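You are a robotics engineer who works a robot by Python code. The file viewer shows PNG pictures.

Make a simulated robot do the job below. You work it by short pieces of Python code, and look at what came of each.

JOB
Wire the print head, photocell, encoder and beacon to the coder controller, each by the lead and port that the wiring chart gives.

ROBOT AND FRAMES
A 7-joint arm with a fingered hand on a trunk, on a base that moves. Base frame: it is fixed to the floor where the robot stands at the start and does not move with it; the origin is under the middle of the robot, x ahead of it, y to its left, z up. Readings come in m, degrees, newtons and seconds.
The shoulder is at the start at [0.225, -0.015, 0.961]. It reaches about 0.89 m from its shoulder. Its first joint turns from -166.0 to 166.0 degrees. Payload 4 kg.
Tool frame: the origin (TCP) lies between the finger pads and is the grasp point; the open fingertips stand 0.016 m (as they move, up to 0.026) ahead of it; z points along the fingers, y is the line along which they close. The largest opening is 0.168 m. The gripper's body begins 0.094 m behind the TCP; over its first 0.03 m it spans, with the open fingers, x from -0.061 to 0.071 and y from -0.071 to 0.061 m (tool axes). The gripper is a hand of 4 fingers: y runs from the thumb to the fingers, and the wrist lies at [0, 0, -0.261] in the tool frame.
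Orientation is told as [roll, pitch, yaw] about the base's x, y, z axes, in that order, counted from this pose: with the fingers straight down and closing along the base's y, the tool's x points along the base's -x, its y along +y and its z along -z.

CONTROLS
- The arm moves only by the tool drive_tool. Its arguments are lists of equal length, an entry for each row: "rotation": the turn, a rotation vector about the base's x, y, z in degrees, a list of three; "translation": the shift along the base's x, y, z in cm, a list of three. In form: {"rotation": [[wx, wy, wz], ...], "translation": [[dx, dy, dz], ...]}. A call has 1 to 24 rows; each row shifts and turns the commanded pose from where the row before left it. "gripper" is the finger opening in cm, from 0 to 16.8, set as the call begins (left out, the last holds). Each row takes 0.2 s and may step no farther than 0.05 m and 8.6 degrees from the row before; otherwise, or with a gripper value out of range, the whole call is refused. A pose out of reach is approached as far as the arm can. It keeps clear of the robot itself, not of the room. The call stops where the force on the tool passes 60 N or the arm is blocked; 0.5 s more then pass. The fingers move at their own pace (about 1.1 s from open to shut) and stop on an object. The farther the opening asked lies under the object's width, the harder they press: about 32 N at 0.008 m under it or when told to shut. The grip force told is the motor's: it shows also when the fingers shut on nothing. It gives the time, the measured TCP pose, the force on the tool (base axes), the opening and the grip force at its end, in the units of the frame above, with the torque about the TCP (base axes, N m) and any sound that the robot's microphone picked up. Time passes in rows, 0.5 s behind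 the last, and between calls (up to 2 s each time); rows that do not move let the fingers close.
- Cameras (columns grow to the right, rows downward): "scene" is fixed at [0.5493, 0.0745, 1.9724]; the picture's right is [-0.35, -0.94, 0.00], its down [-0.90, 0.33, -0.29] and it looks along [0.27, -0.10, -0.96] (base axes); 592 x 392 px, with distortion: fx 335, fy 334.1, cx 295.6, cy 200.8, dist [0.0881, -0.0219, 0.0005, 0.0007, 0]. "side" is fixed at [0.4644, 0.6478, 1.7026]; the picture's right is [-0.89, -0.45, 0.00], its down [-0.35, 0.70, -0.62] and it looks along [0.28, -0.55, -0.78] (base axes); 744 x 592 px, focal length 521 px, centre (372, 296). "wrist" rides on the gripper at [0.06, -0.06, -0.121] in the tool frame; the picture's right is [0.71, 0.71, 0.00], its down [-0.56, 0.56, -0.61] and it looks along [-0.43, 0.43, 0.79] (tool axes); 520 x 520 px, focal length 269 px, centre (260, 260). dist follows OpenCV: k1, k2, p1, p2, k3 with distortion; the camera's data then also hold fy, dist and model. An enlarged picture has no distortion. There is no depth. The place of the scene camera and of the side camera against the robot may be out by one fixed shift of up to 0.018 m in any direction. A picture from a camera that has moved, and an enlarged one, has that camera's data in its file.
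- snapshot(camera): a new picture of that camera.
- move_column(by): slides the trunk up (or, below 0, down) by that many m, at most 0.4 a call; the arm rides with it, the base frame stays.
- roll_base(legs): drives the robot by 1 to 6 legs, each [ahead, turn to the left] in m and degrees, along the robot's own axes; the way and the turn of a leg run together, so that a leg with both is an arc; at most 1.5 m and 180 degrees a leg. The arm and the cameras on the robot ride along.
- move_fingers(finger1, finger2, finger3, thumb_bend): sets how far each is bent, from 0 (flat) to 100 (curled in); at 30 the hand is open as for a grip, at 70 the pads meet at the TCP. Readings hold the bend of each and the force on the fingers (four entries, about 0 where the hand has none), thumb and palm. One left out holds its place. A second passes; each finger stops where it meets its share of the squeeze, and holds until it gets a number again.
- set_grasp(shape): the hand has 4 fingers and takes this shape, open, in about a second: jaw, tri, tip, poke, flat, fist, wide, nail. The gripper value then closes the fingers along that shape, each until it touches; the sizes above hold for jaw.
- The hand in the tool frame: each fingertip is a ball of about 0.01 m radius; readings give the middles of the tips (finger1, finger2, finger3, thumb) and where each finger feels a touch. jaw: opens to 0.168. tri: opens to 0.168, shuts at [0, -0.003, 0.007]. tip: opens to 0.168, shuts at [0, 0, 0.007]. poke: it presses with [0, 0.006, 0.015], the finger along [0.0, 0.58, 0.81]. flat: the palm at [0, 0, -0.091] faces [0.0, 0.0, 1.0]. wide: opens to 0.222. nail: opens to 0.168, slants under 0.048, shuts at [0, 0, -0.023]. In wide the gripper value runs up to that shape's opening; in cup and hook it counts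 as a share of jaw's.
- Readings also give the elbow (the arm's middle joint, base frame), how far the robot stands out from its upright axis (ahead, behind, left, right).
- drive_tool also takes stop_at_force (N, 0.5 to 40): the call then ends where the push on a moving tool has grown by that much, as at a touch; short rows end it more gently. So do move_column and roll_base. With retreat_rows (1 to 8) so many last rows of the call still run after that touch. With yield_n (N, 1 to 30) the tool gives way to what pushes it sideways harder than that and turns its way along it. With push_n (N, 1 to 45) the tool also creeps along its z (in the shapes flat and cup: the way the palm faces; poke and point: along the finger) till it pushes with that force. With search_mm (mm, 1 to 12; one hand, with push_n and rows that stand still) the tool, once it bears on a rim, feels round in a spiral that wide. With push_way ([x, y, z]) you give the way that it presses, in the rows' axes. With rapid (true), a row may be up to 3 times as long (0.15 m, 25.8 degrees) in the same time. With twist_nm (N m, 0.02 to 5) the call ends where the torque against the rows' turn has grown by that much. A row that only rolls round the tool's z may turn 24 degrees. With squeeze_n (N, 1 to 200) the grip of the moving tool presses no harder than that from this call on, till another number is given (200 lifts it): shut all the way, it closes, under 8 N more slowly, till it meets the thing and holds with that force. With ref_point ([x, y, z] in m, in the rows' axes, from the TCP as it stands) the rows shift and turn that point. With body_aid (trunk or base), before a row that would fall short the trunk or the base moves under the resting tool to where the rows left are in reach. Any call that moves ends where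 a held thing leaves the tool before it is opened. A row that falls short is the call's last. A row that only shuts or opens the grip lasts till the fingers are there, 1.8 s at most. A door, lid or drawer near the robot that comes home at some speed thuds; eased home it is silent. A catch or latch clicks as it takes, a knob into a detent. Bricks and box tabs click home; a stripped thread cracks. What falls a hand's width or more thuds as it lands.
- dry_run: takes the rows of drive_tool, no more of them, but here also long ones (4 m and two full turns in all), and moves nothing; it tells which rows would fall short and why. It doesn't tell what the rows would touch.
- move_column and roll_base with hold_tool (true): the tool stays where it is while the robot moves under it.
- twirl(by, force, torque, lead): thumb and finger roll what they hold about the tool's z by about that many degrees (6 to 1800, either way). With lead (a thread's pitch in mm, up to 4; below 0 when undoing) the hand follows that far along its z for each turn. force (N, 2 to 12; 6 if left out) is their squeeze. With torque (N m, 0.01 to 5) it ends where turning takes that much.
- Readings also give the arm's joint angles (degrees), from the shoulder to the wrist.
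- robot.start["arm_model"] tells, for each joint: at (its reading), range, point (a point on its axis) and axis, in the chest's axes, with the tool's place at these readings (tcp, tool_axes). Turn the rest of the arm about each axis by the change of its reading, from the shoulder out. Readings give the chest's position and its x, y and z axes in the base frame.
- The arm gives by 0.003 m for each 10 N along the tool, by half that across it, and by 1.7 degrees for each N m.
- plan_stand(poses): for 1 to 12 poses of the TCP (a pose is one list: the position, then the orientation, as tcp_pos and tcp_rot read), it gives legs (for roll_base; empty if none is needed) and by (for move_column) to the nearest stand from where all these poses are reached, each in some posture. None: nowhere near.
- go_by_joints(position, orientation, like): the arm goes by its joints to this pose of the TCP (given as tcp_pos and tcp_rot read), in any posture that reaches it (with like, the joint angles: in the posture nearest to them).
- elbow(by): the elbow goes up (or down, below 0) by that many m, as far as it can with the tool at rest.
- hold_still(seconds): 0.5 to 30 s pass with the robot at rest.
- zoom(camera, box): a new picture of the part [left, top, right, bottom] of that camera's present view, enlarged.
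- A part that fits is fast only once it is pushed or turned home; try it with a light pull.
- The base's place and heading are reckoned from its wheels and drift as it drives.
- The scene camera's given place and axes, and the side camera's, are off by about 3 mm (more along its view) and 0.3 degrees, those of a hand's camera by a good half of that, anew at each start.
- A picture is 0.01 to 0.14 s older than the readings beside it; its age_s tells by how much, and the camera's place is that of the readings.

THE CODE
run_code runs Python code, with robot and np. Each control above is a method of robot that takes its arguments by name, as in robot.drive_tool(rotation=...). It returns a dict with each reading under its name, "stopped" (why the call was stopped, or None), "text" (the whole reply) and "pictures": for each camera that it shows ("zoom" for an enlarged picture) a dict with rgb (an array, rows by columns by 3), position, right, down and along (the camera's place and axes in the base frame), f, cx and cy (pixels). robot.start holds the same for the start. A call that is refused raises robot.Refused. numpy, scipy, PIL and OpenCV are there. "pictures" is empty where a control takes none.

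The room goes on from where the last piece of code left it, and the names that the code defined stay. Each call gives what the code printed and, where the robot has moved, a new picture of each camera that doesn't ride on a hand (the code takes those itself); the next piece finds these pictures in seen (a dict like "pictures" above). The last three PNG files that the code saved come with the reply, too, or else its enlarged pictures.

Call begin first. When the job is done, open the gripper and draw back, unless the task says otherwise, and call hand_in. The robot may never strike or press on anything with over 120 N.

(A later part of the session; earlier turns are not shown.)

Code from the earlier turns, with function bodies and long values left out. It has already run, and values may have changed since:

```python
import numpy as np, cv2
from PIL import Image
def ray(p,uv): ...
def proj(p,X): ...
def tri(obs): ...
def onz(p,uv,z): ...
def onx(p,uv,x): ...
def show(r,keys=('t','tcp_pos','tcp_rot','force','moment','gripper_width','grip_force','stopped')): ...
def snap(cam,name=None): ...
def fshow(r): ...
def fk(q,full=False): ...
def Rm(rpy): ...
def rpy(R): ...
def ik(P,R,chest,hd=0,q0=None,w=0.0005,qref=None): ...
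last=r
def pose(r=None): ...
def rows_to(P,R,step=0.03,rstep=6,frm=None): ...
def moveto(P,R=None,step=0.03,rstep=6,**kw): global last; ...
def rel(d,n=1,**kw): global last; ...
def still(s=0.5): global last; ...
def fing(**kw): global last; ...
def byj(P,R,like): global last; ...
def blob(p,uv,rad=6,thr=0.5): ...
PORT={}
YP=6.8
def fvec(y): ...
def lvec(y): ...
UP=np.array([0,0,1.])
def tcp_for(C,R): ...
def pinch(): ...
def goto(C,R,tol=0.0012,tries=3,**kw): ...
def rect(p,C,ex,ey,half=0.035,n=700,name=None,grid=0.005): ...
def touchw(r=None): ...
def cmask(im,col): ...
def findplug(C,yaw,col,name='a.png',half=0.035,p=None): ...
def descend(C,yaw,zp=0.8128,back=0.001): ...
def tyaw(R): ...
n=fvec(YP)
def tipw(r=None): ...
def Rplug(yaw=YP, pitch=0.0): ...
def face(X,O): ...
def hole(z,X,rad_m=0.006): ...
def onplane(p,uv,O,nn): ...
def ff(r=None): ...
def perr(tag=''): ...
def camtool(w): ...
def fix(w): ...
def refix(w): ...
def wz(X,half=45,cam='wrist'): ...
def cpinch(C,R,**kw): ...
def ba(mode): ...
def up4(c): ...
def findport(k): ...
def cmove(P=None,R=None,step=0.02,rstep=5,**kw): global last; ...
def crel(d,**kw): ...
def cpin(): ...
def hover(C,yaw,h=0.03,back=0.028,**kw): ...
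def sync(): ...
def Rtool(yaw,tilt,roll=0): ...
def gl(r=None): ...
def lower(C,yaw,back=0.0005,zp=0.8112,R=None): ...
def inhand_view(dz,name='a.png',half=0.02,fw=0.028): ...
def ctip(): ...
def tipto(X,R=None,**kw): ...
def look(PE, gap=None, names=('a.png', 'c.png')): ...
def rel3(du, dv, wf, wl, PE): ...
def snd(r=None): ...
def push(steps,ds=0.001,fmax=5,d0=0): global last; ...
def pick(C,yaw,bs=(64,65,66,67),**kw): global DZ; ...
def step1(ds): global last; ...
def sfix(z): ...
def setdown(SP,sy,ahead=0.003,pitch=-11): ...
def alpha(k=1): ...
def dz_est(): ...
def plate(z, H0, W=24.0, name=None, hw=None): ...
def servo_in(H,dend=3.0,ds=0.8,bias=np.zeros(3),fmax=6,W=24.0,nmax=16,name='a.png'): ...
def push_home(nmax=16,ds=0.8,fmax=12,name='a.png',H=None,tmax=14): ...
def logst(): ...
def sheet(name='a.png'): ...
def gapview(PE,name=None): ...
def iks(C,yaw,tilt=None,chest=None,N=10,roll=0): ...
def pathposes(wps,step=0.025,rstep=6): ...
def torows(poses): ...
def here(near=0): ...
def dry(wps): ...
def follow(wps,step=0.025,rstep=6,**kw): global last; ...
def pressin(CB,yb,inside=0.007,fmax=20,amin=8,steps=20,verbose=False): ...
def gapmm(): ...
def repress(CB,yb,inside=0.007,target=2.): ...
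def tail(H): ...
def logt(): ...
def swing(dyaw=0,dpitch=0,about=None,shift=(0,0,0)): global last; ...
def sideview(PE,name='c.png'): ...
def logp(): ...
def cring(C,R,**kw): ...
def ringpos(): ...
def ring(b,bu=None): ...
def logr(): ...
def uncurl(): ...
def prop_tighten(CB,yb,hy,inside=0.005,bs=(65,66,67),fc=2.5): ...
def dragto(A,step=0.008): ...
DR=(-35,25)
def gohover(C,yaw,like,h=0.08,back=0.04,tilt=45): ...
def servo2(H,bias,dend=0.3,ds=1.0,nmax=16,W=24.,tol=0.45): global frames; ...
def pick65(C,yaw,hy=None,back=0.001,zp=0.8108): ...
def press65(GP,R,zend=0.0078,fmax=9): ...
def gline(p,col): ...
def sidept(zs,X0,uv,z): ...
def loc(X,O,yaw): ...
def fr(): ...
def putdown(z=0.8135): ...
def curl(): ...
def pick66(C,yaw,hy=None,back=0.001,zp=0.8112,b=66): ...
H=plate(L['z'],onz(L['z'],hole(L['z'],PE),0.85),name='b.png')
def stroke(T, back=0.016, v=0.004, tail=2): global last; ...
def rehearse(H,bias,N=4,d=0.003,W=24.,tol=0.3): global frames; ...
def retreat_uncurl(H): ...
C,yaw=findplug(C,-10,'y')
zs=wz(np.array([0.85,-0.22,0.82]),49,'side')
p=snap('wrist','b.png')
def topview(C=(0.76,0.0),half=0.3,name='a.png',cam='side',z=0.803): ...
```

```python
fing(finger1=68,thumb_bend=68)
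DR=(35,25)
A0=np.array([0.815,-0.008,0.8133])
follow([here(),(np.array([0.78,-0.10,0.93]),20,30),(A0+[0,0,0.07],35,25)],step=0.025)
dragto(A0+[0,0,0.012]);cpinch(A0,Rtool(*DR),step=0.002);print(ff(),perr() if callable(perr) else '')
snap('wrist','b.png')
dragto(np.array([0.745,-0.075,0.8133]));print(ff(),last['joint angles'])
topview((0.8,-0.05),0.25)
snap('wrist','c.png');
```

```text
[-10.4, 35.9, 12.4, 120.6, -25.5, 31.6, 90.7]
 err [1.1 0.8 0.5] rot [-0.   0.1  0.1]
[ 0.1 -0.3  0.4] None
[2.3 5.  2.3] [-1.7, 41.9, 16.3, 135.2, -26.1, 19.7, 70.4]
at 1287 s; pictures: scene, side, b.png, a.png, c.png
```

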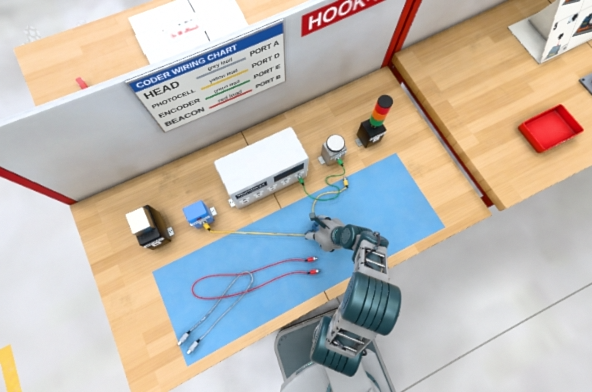

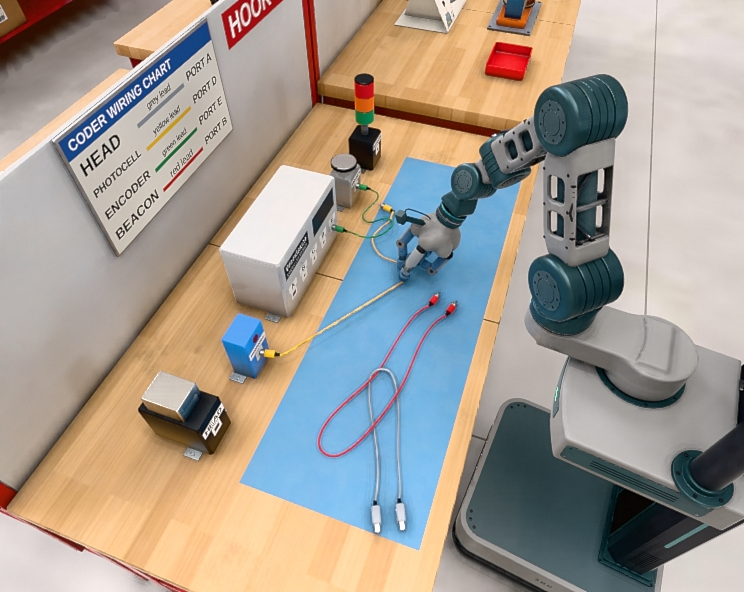

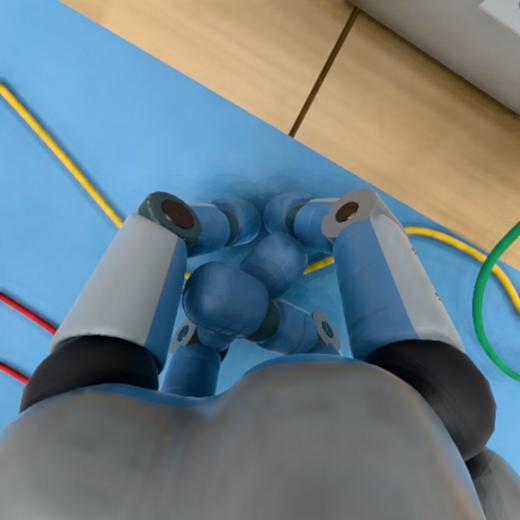

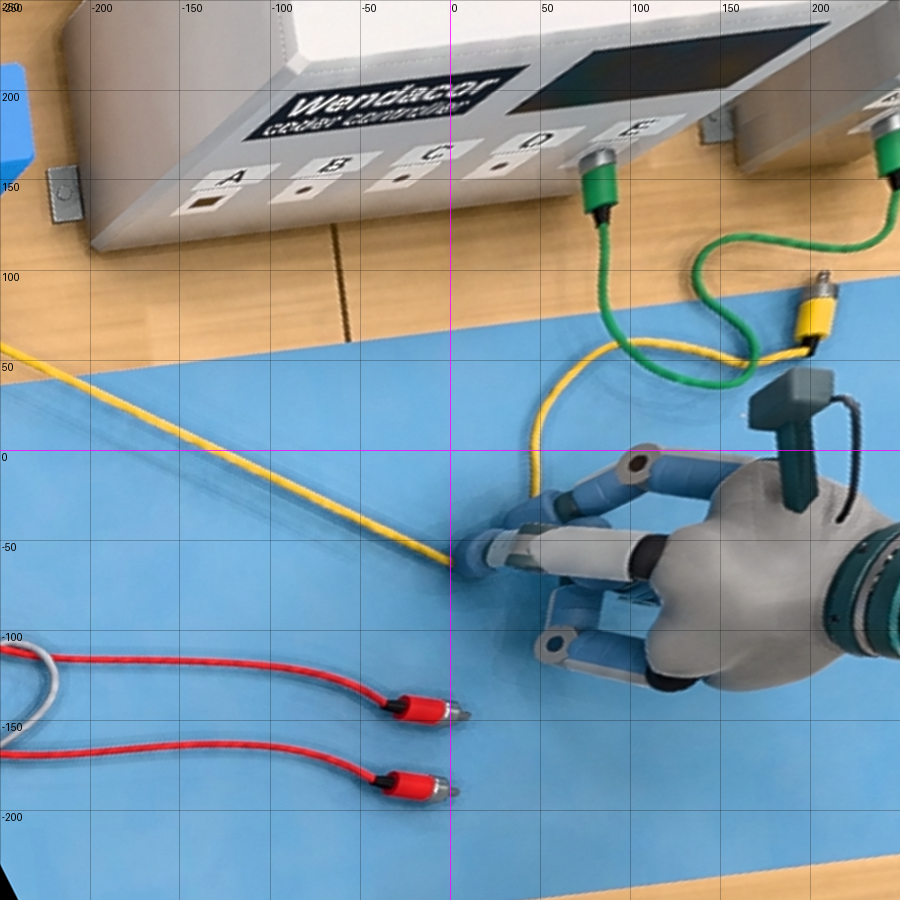

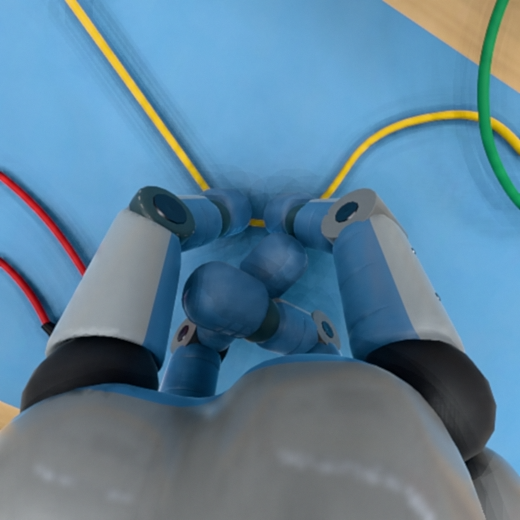

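```python
crel([0.006,0.010,0],step=0.004);print(ff());crel([0.006,0.006,0.012],step=0.004);crel([0,0,0.05],step=0.01);print(ff())
fing(finger1=62,thumb_bend=62)
follow([here(),(np.array([0.80,-0.2,0.91]),10,40),(C+[-0.03,0,0.07],-10,45)],step=0.025)
sync()
hover(C,-10,h=0.04,back=0.022,step=0.012)
C,yaw=findplug(C,-10,'y');print(C,yaw)
zs=sideview(PORT['pho'])
```

```text
[-1.1  2.8  3.3]
[-0.3  0.4  0.4]
[0.3, 48.4, 21.4, 125.0, -26.5, -3.8, 103.3]
width 0.0137 len 0.0215 off [ 0.0009 -0.0003] dyaw 0.0
[ 0.8711 -0.2489  0.807 ] -10.0
at 1297 s; pictures: scene, side, a.png, c.png
```

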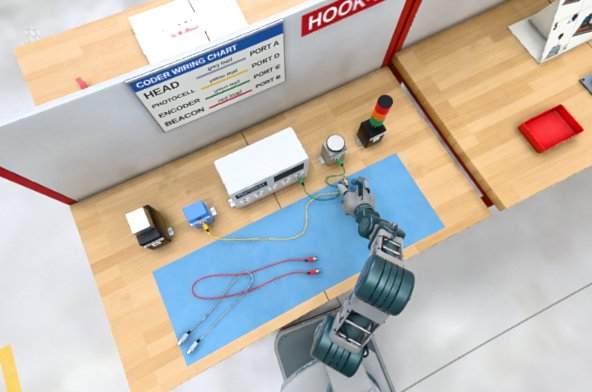

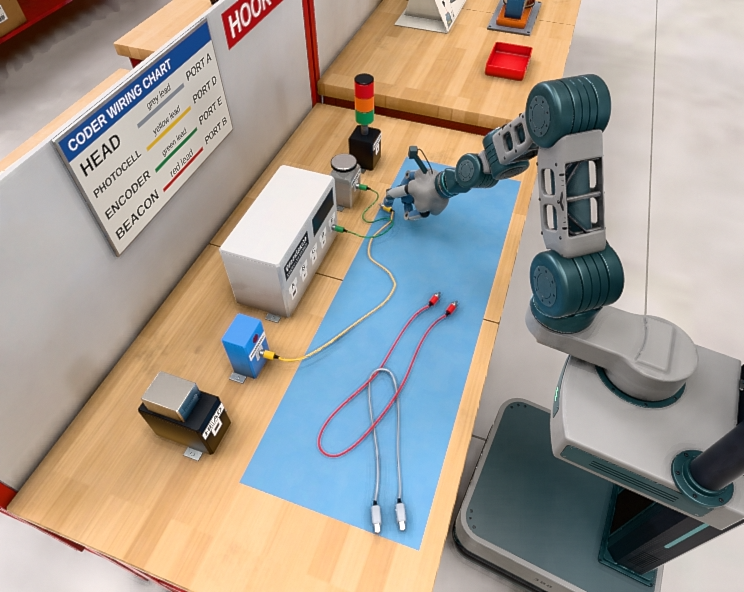

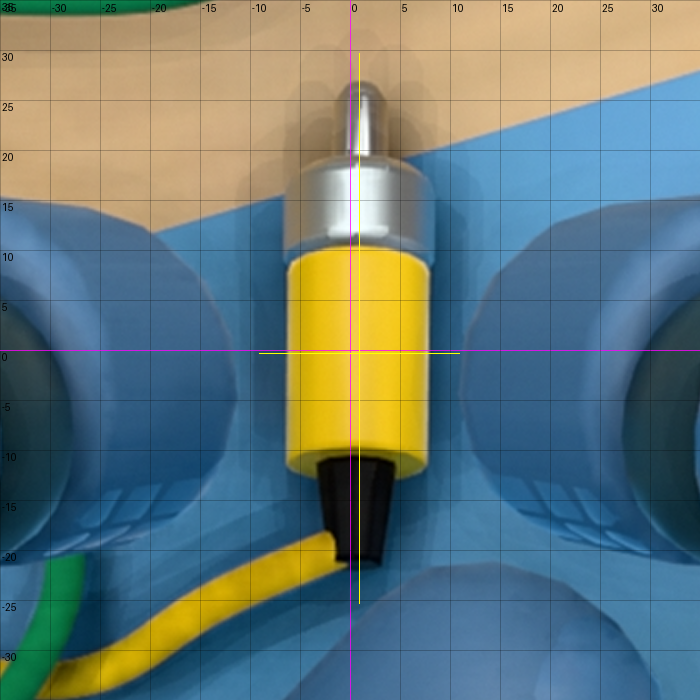

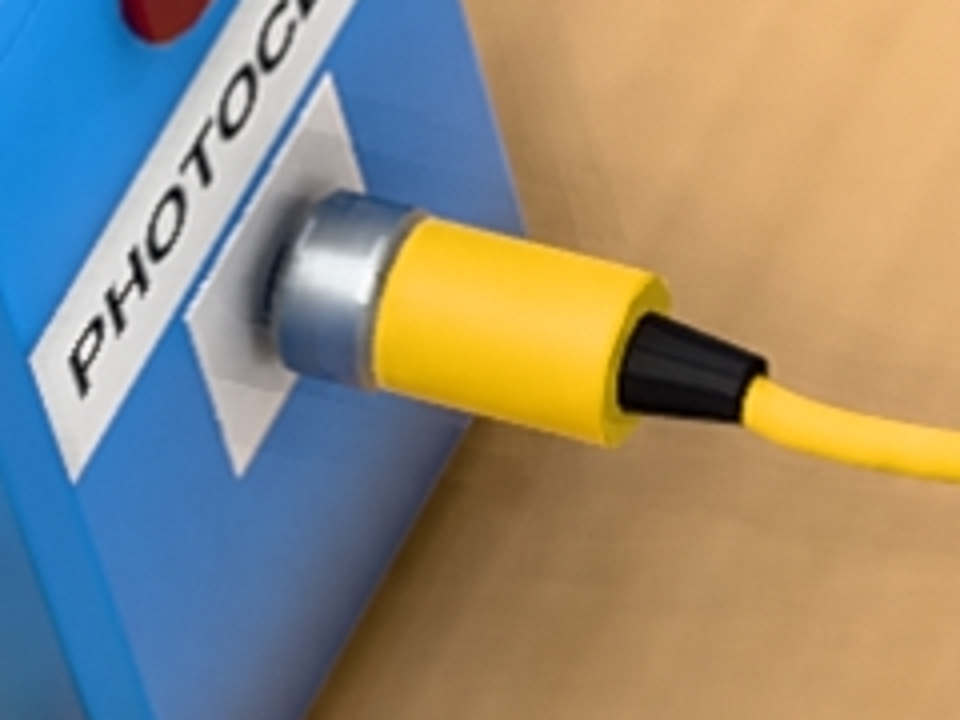

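```python
pick65(C,yaw)
snap('wrist','b.png')
zs=wz(np.array([0.85,-0.22,0.82]),49,'side');Image.fromarray(zs['rgb']).save('c.png')
```

```text
offset [-0.1  0.5 -0.7] [1.1 0.6 0.5]
bend [62.0, 62.0] f1 [26.4  6.6] th [-26.7   7. ] F [0.0, 0.0, 0.0, 0.1, 0.1, 0.1] zw 0.8156 0.8152 W [-0.1 -0.5 -0.1]
bend [64.0, 64.0] f1 [22.4  7. ] th [-21.7   6.9] F [0.0, 0.1, 0.0, 0.0, 0.1, 0.0] zw 0.8131 0.8128 W [-0.3  0.5  0.2]
bend [65.0, 65.0] f1 [19.6  6.9] th [-20.    6.2] F [2.7, 0.0, 0.1, 0.0, 2.8, 0.0] zw 0.8125 0.8128 | t0 [-0.6  7.4 -3.2] | t3 [-0.5 -8.1 -2.5] W [ 0.3 -0.1  1.4]
bend [65.0, 65.0] f1 [20.   6.3] th [-19.9   5.9] F [2.5, 0.1, 0.1, 0.1, 2.6, 0.0] zw 0.8200 0.8205 | t0 [ 0.1  7.6 -3.5] | t3 [ 0.2 -7.8 -2.7] W [ 0.5 -0.1 -0. ]
at 1306 s; pictures: scene, side, b.png, c.png
```

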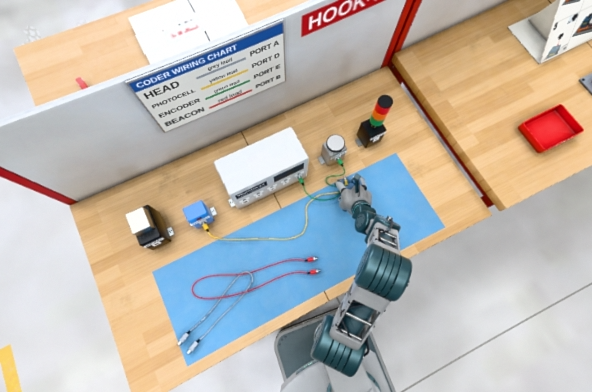

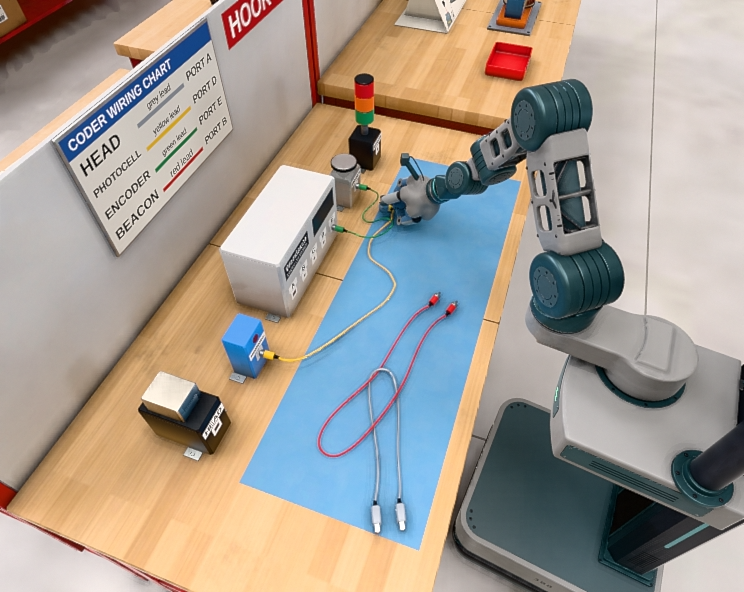

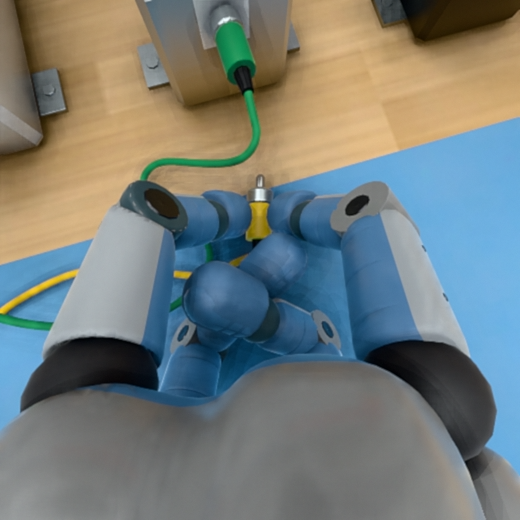

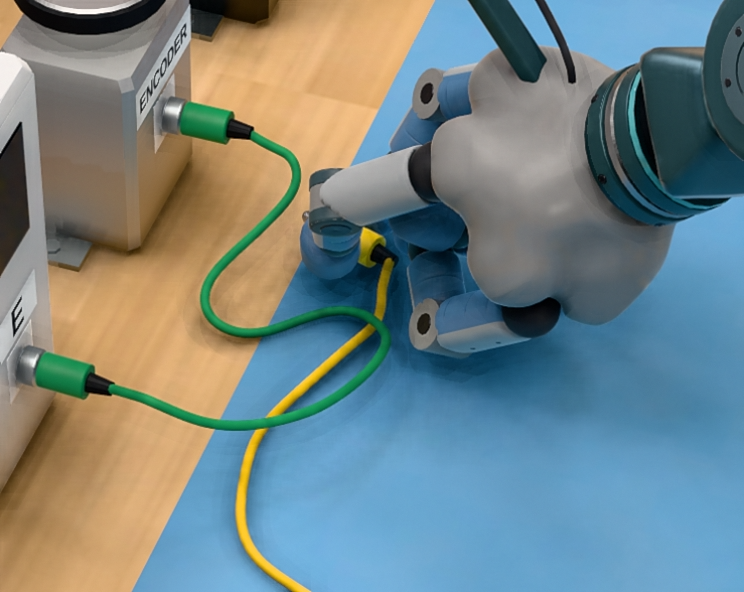

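```python
zc_=0.8205
ok=follow([here(),(np.array([0.865,-0.275,zc_]),-10,45),(np.array([0.80,-0.295,zc_]),-5,45),(np.array([0.735,-0.305,zc_]),0,45)],step=0.008,rstep=2.5);gl()
topview((0.8,-0.1),0.25);snap('wrist','b.png');
```

```text
[18.7, 54.2, 31.3, 131.5, -42.8, 0.7, 69.2]
bend [65.0, 65.0] f1 [18.6  5.8] th [-19.9   5.9] F [2.2, 0.0, 0.1, 0.0, 2.5, 0.1] zw 0.8186 0.8195 | t0 [ 1.   6.6 -3.5] | t3 [ 0.  -7.9 -3.8] W [-0.5  0.2 -0.7]
at 1311 s; pictures: scene, side, a.png, b.png
```

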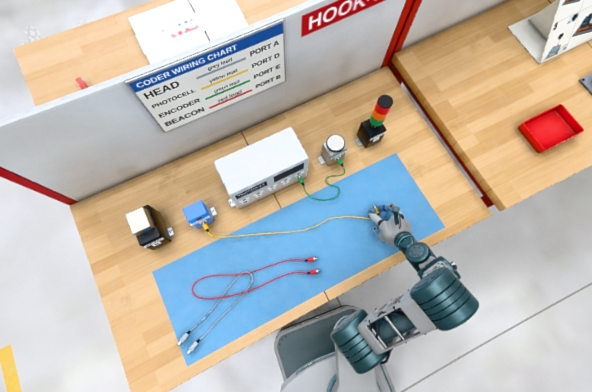

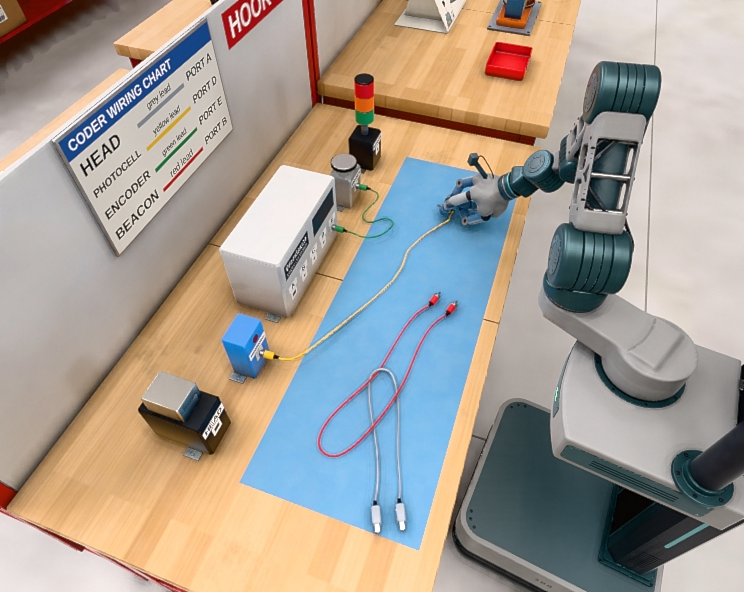

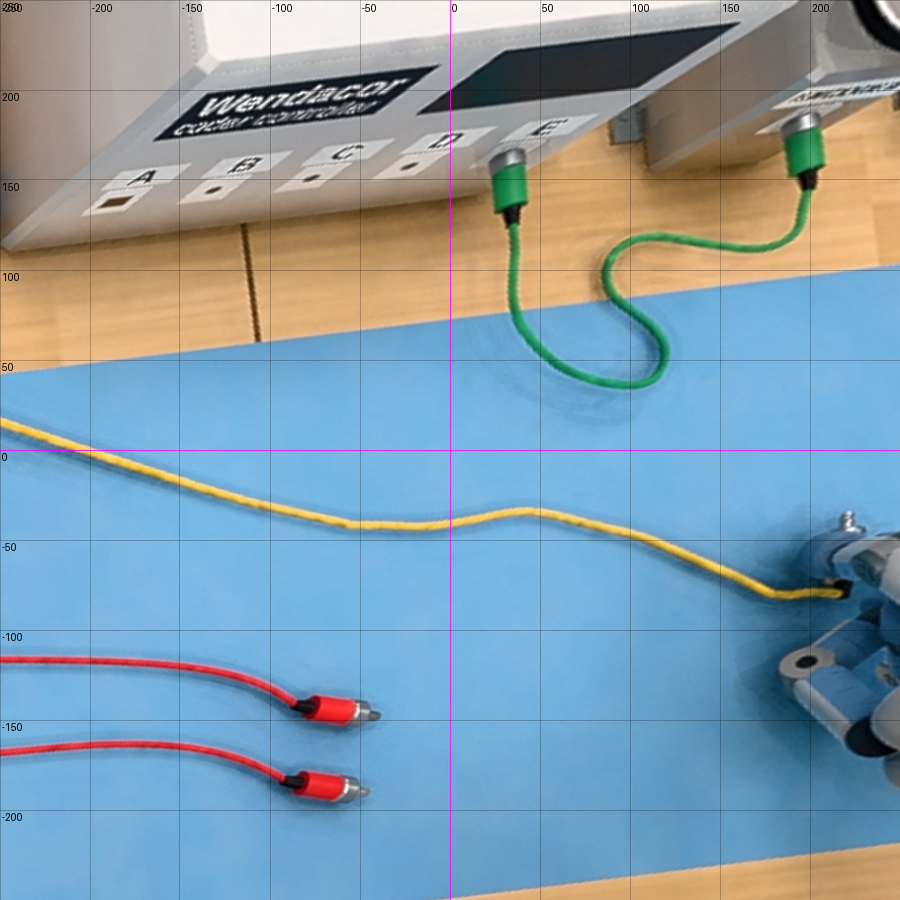

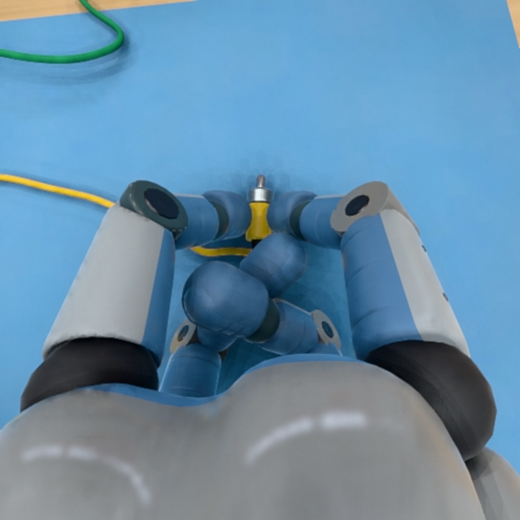

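```python
ok=follow([here(),(np.array([0.785,-0.285,0.835]),3,45),(np.array([0.815,-0.24,0.86]),7,45),(np.array([0.82,-0.18,0.865]),7,45)],step=0.008,rstep=2.5);gl()
topview((0.8,-0.05),0.3);snap('wrist','b.png');
```

```text
[4.1, 47.4, 20.4, 132.5, -37.2, -0.4, 85.5]
bend [65.0, 65.0] f1 [18.6  5.8] th [-18.8   6.3] F [2.2, 0.0, 0.0, 0.1, 2.2, 0.0] zw 0.8663 0.8661 | t0 [ 0.4  6.7 -4.1] | t3 [ 0.5 -6.6 -1.4] W [1.  0.9 0.5]
at 1316 s; pictures: scene, side, a.png, b.png
```

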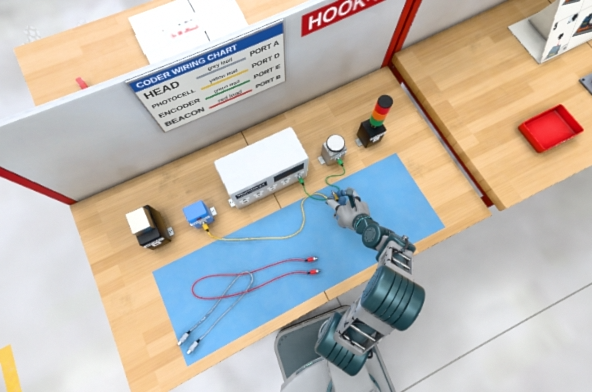

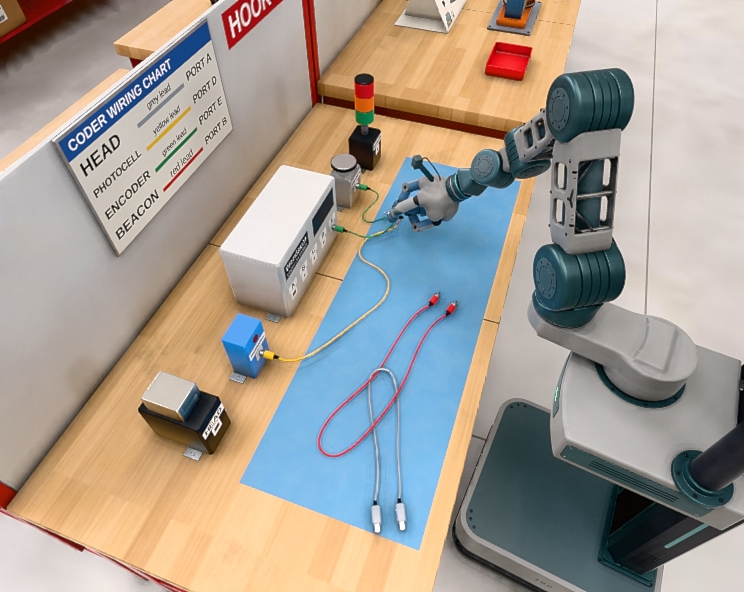

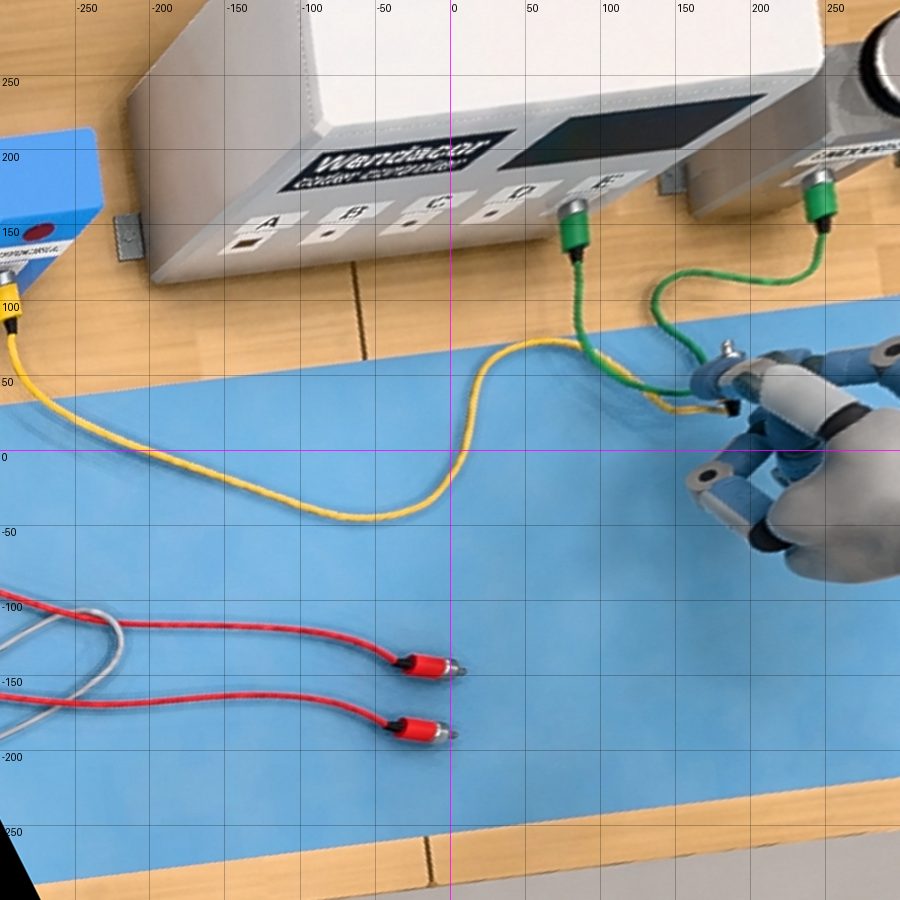

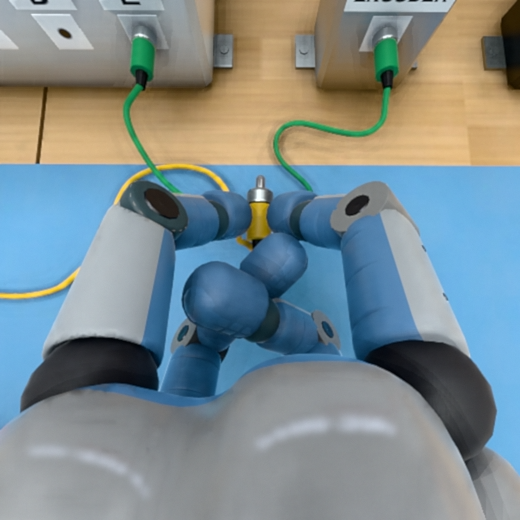

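```python
ok=follow([here(),(np.array([0.795,-0.13,0.855]),7,45),(np.array([0.80,-0.06,0.85]),7,45)],step=0.008,rstep=2.5);gl()
topview((0.8,-0.0),0.3);snap('wrist','b.png');
```

```text
[-26.3, 73.3, 20.2, 138.8, -35.4, -7.7, 85.2]
bend [66.0, 65.0] f1 [18.6  5.8] th [-18.8   6.3] F [1.8, 0.1, 0.0, 0.1, 1.9, 0.0] zw 0.8518 0.8516 | t0 [-0.6  6.7 -4.5] | t3 [ 0.5 -6.8 -1.9] W [-0.3  0.2  0.6]
at 1319 s; pictures: scene, side, a.png, b.png
```

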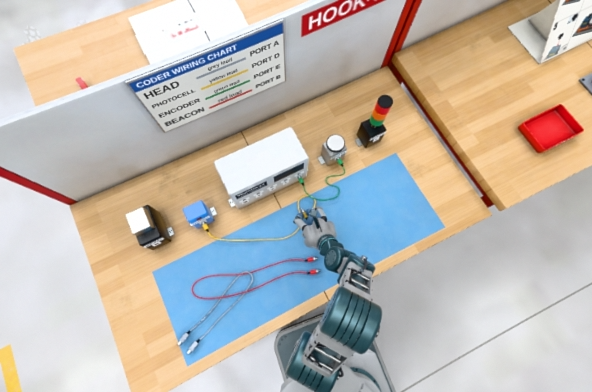

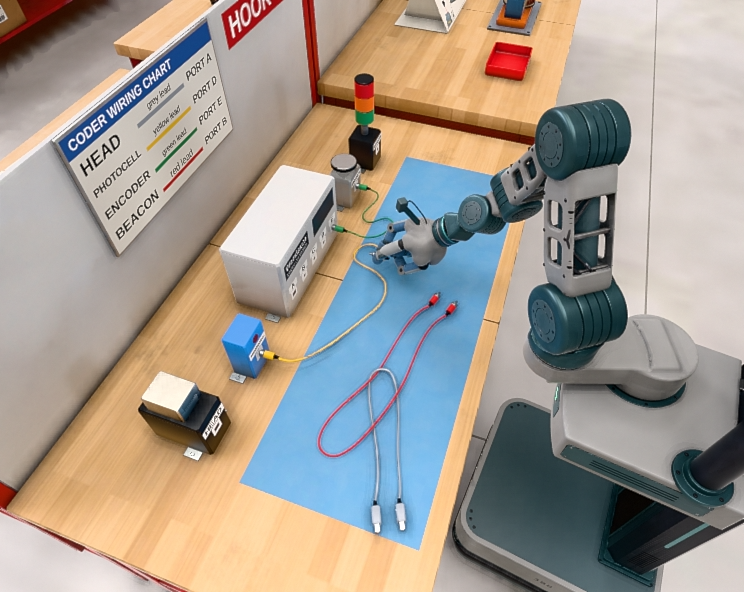

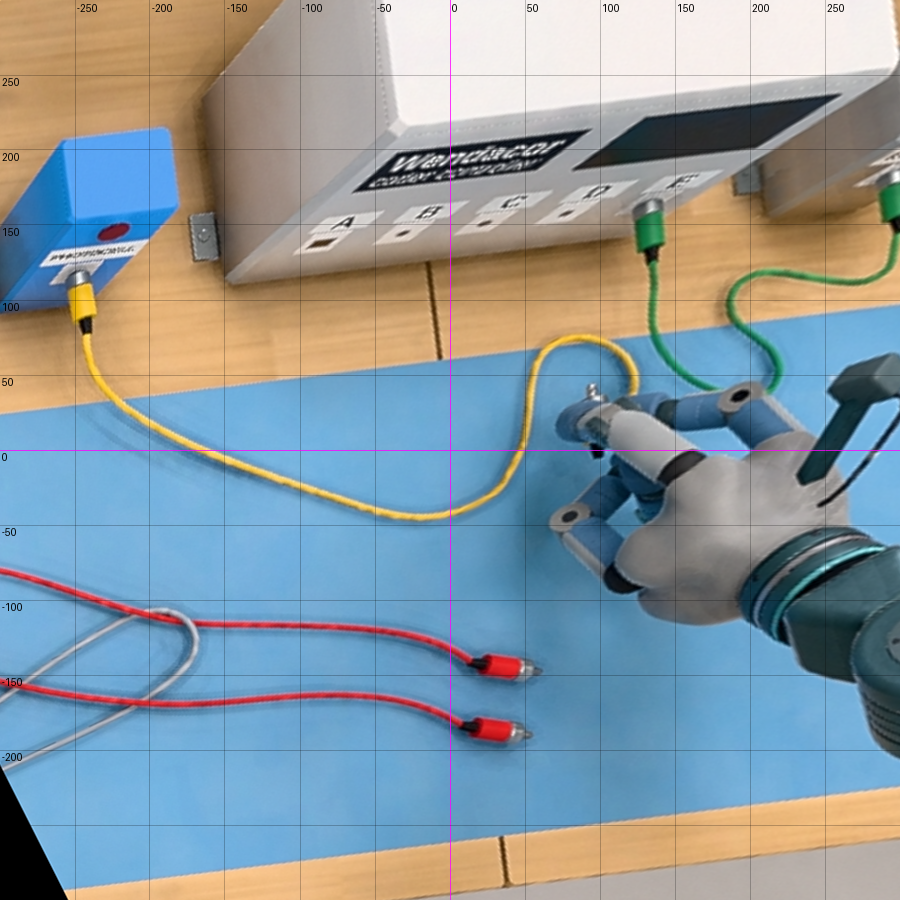

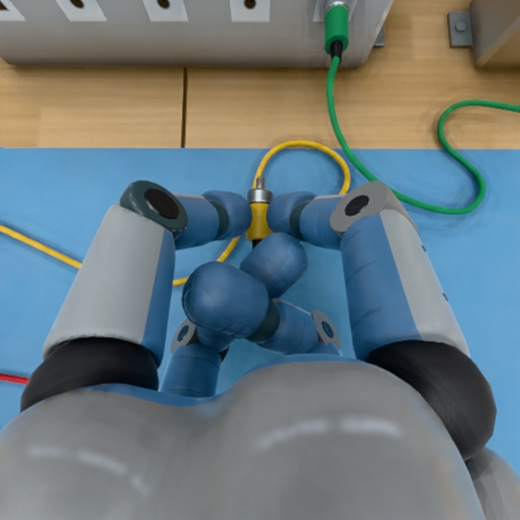

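```python
ok=follow([here(),(np.array([0.77,-0.14,0.845]),7,45),(np.array([0.765,-0.255,0.83]),7,45)],step=0.008,rstep=2.5);gl()
putdown()
crel([0,0,0.05]);crel([-0.0,-0.05,0.03])
topview((0.8,-0.1),0.25);
```

```text
[-4.9, 76.0, 36.4, 118.6, -44.7, 9.8, 70.8]
bend [66.0, 65.0] f1 [18.6  5.8] th [-18.8   6.3] F [1.7, 0.0, 0.0, 0.0, 1.7, 0.0] zw 0.8294 0.8292 | t0 [ 0.1  6.2 -4.5] | t3 [ 0.4 -7.2 -3. ] W [ 0.4  0.2 -1.3]
at 1331 s; pictures: scene, side, a.png
```

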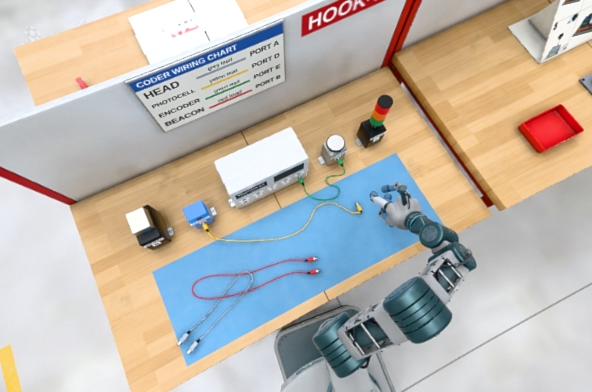

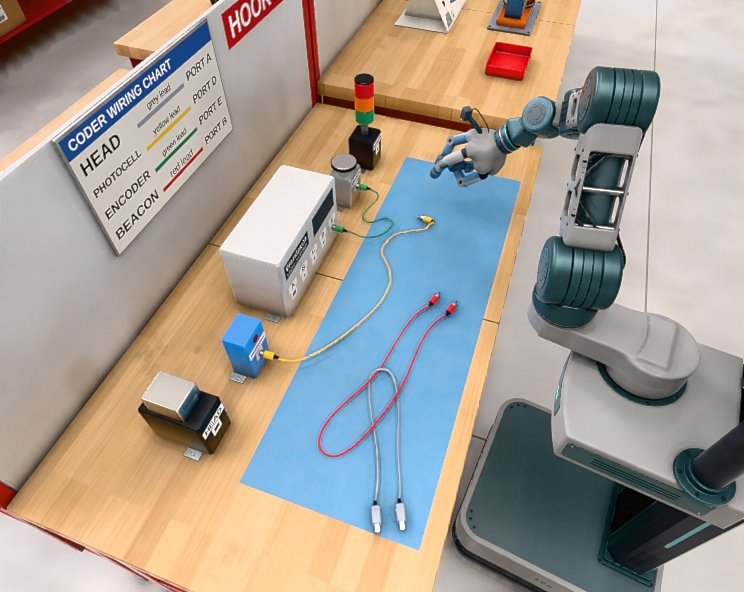

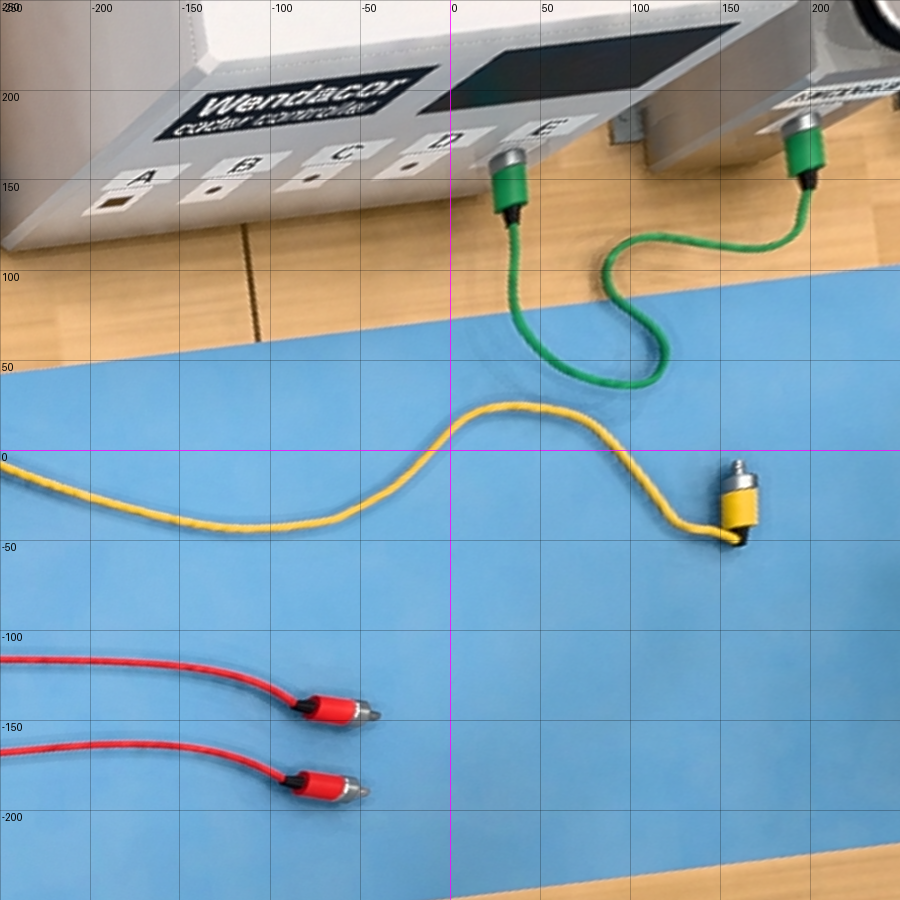

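```python
fing(finger1=68,thumb_bend=68)
def drag(A0,A1,yaw,like=None,z=0.8133):
    global DR
    DR=(yaw,25);A0=np.array([A0[0],A0[1],z]);A1=np.array([A1[0],A1[1],z])
    if like is not None: gohover(A0,yaw,like,h=0.07,back=0.0,tilt=25)
    else: dragto(A0+[0,0,0.05],step=0.015)
    dragto(A0+[0,0,0.012]);cpinch(A0,Rtool(*DR),step=0.002);print('down',ff())
    k=int(np.ceil(np.linalg.norm(A1-A0)/0.03))
    for i in range(1,k+1):
        A=A0+(A1-A0)*i/k;dragto(A,step=0.006);F=ff();print(np.round(A,3),F)
        if np.hypot(F[0],F[1])>4.5: break
    d=(A0-A1)/np.linalg.norm(A0-A1)
    dragto(A+0.012*d+[0,0,0.004],step=0.004);dragto(A+0.02*d+[0,0,0.06],step=0.008)
drag((0.822,-0.072),(0.742,-0.082),20,like=[-5,40,25,120,-20,0,90])
topview((0.8,-0.1),0.25);snap('wrist','b.png');
```

```text
[2.7, 21.7, 10.1, 124.6, -19.1, 25.6, 102.0] None
down [-0.3  0.2 -0.5]
[ 0.795 -0.075  0.813] [ 0.3  0.5 -0.2]
[ 0.769 -0.079  0.813] [ 1.5 -0.2  3.6]
[ 0.742 -0.082  0.813] [0.8 0.1 0.8]
at 1345 s; pictures: scene, side, a.png, b.png
```

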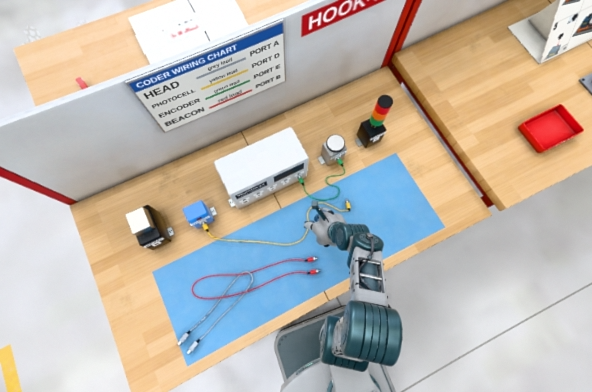

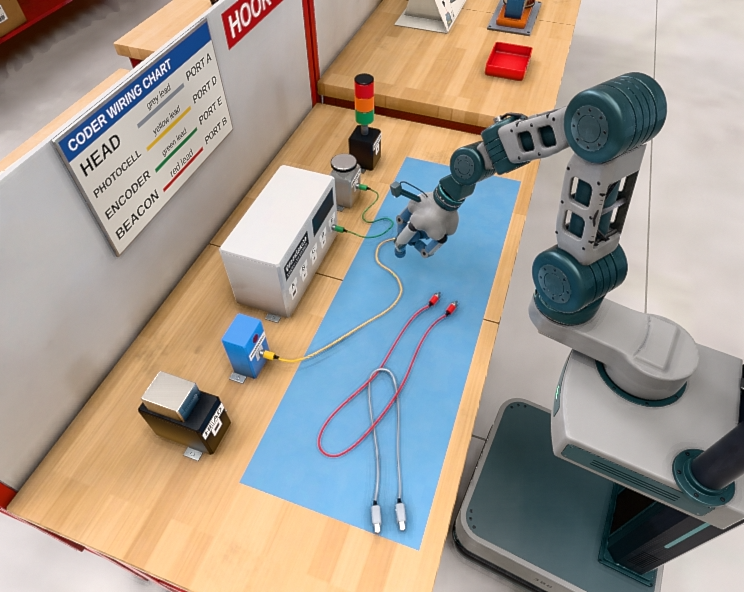

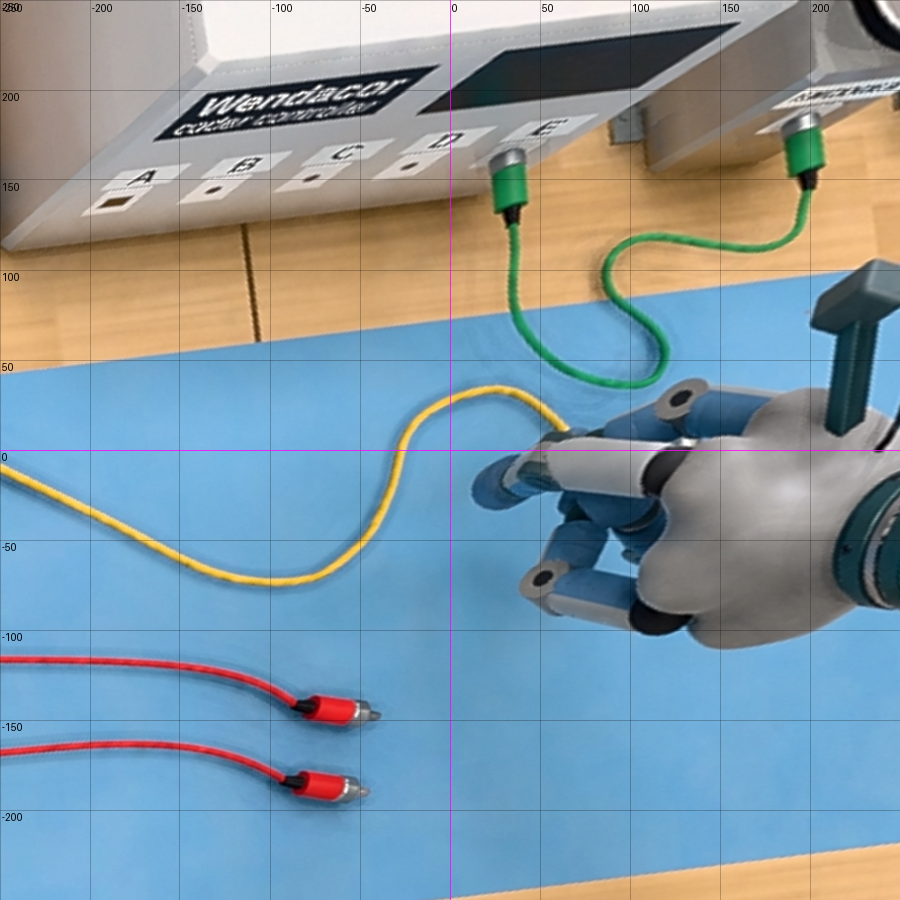

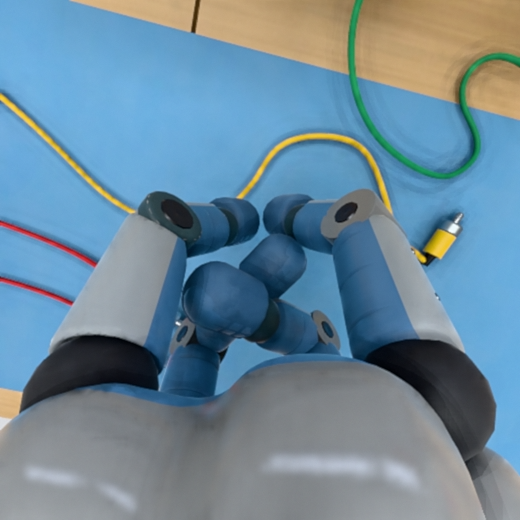

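```python
fing(finger1=62,thumb_bend=62)
p=snap('wrist');C=onz(fix(p),(438,243),0.807);print(C)
yaw=-12
gohover(C,yaw,[-5,40,25,120,-20,0,110],h=0.06,back=0.03)
hover(C,yaw,h=0.035,back=0.022);C,yaw=findplug(C,yaw,'y');print(C,yaw)
topview((0.8,-0.1),0.25,name='b.png');
```

```text
[ 0.7871 -0.2215  0.807 ]
[-5.3, 66.3, 14.3, 143.2, -32.7, -9.0, 89.9] None
width 0.0137 len 0.0217 off [0.001  0.0016] dyaw 3.2
[ 0.7885 -0.2229  0.807 ] -8.75
at 1349 s; pictures: scene, side, a.png, b.png
```

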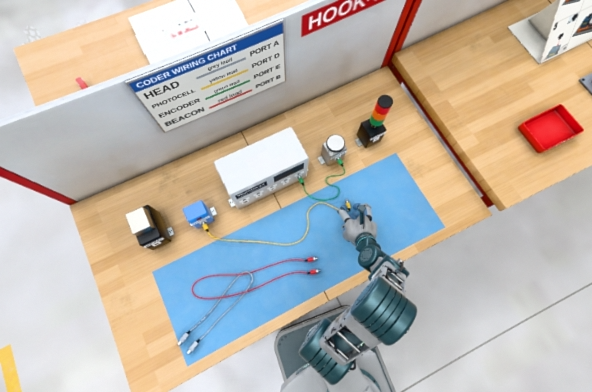

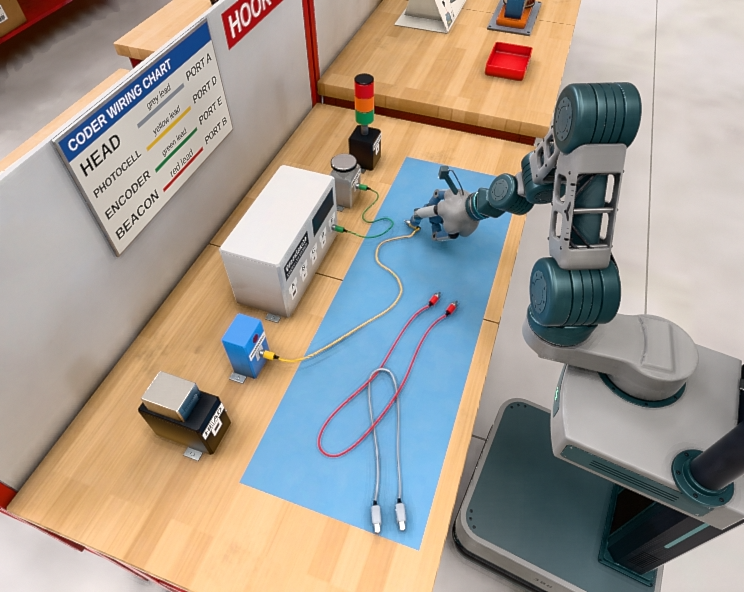

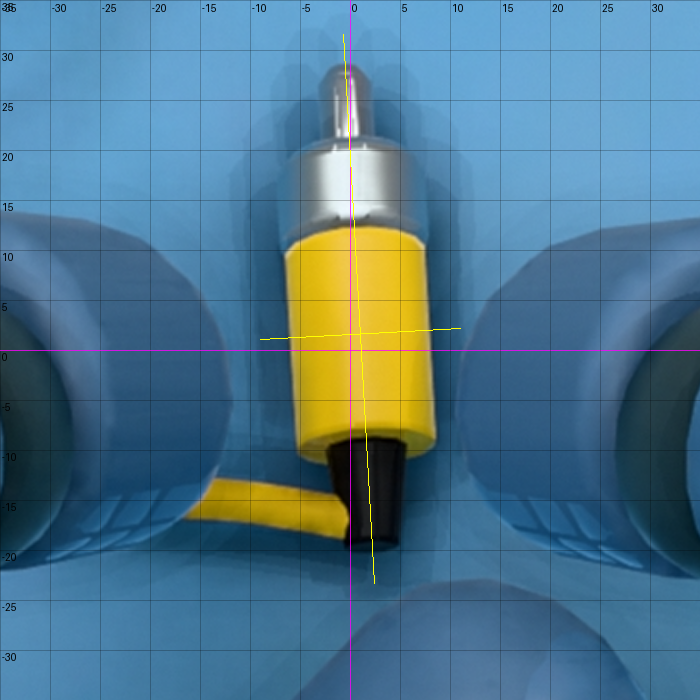

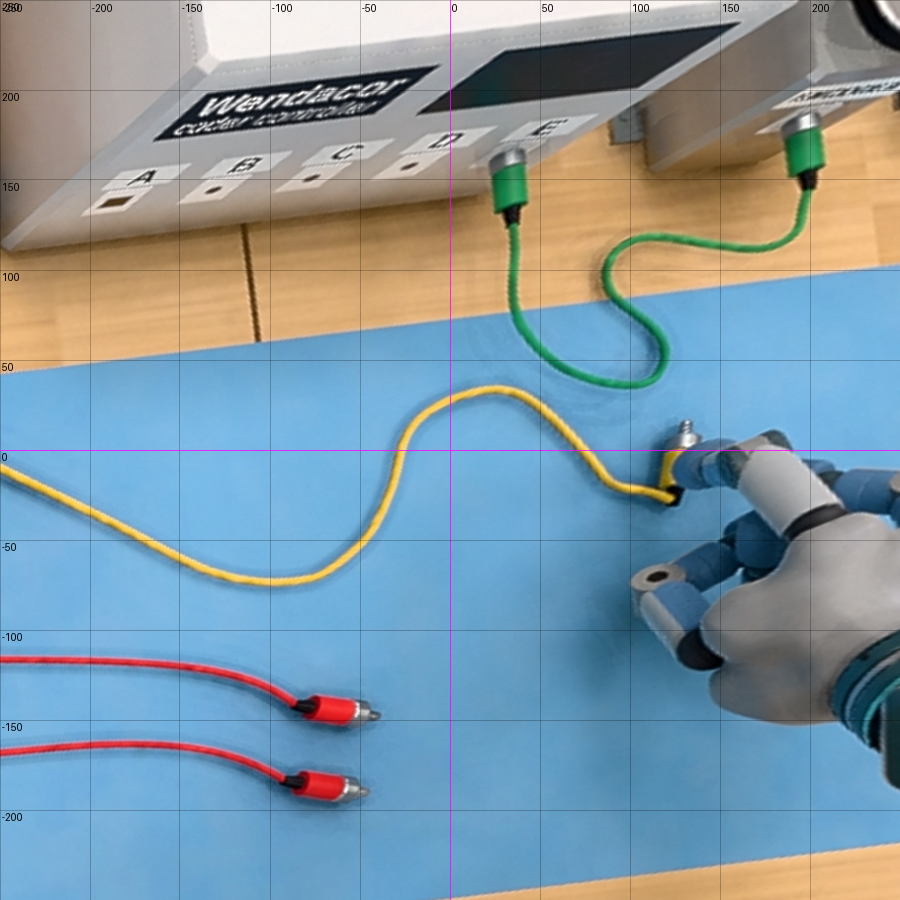

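```python
pick65(C,yaw)
ok=follow([here(),(np.array([0.72,-0.28,0.835]),0,45),(np.array([0.70,-0.27,0.90]),7,45)],step=0.008,rstep=2.5);gl()
topview((0.8,-0.1),0.25,name='a.png');topview((0.8,-0.1),0.25,name='b.png',cam='scene');
```

```text
offset [ 0.1 -0.2  0.4] [0.4 0.8 0.4]
bend [62.0, 62.0] f1 [25.6  7. ] th [-27.6   7.5] F [0.0, 0.0, 0.0, 0.0, 0.0, 0.0] zw 0.8130 0.8136 W [ 0.1 -0.9 -0. ]
bend [64.0, 65.0] f1 [21.8  7.5] th [-22.2   7.3] F [0.0, 0.0, 0.0, 0.0, 0.1, 0.0] zw 0.8102 0.8105 W [ 1.2 -0.1 -0.1]
bend [65.0, 64.0] f1 [19.8  6.7] th [-19.4   5.5] F [3.5, 0.0, 0.0, 0.0, 2.8, 0.0] zw 0.8105 0.8109 | t0 [-0.5  7.6 -2.6] | t3 [ 0.7 -7.5 -2.3] W [ 1.1 -0.   1. ]
bend [65.0, 64.0] f1 [19.1  6.4] th [-20.    5.9] F [3.3, 0.0, 0.0, 0.0, 3.0, 0.0] zw 0.8182 0.8193 | t0 [ 0.8  7.8 -2.2] | t3 [-0.7 -6.9 -2.3] W [-0.1 -0.2  0.6]
STOP stopped in row 20: the held thing left the tool; the commanded pose is now the measured one
bend [65.0, 65.0] f1 [19.3  7.2] th [-19.7   6.5] F [0.0, 0.1, 0.0, 0.0, 0.0, 0.0] zw 0.8776 0.8783 W [ 0.7 -0.5 -1.2]
at 1363 s; pictures: scene, side, a.png, b.png
```

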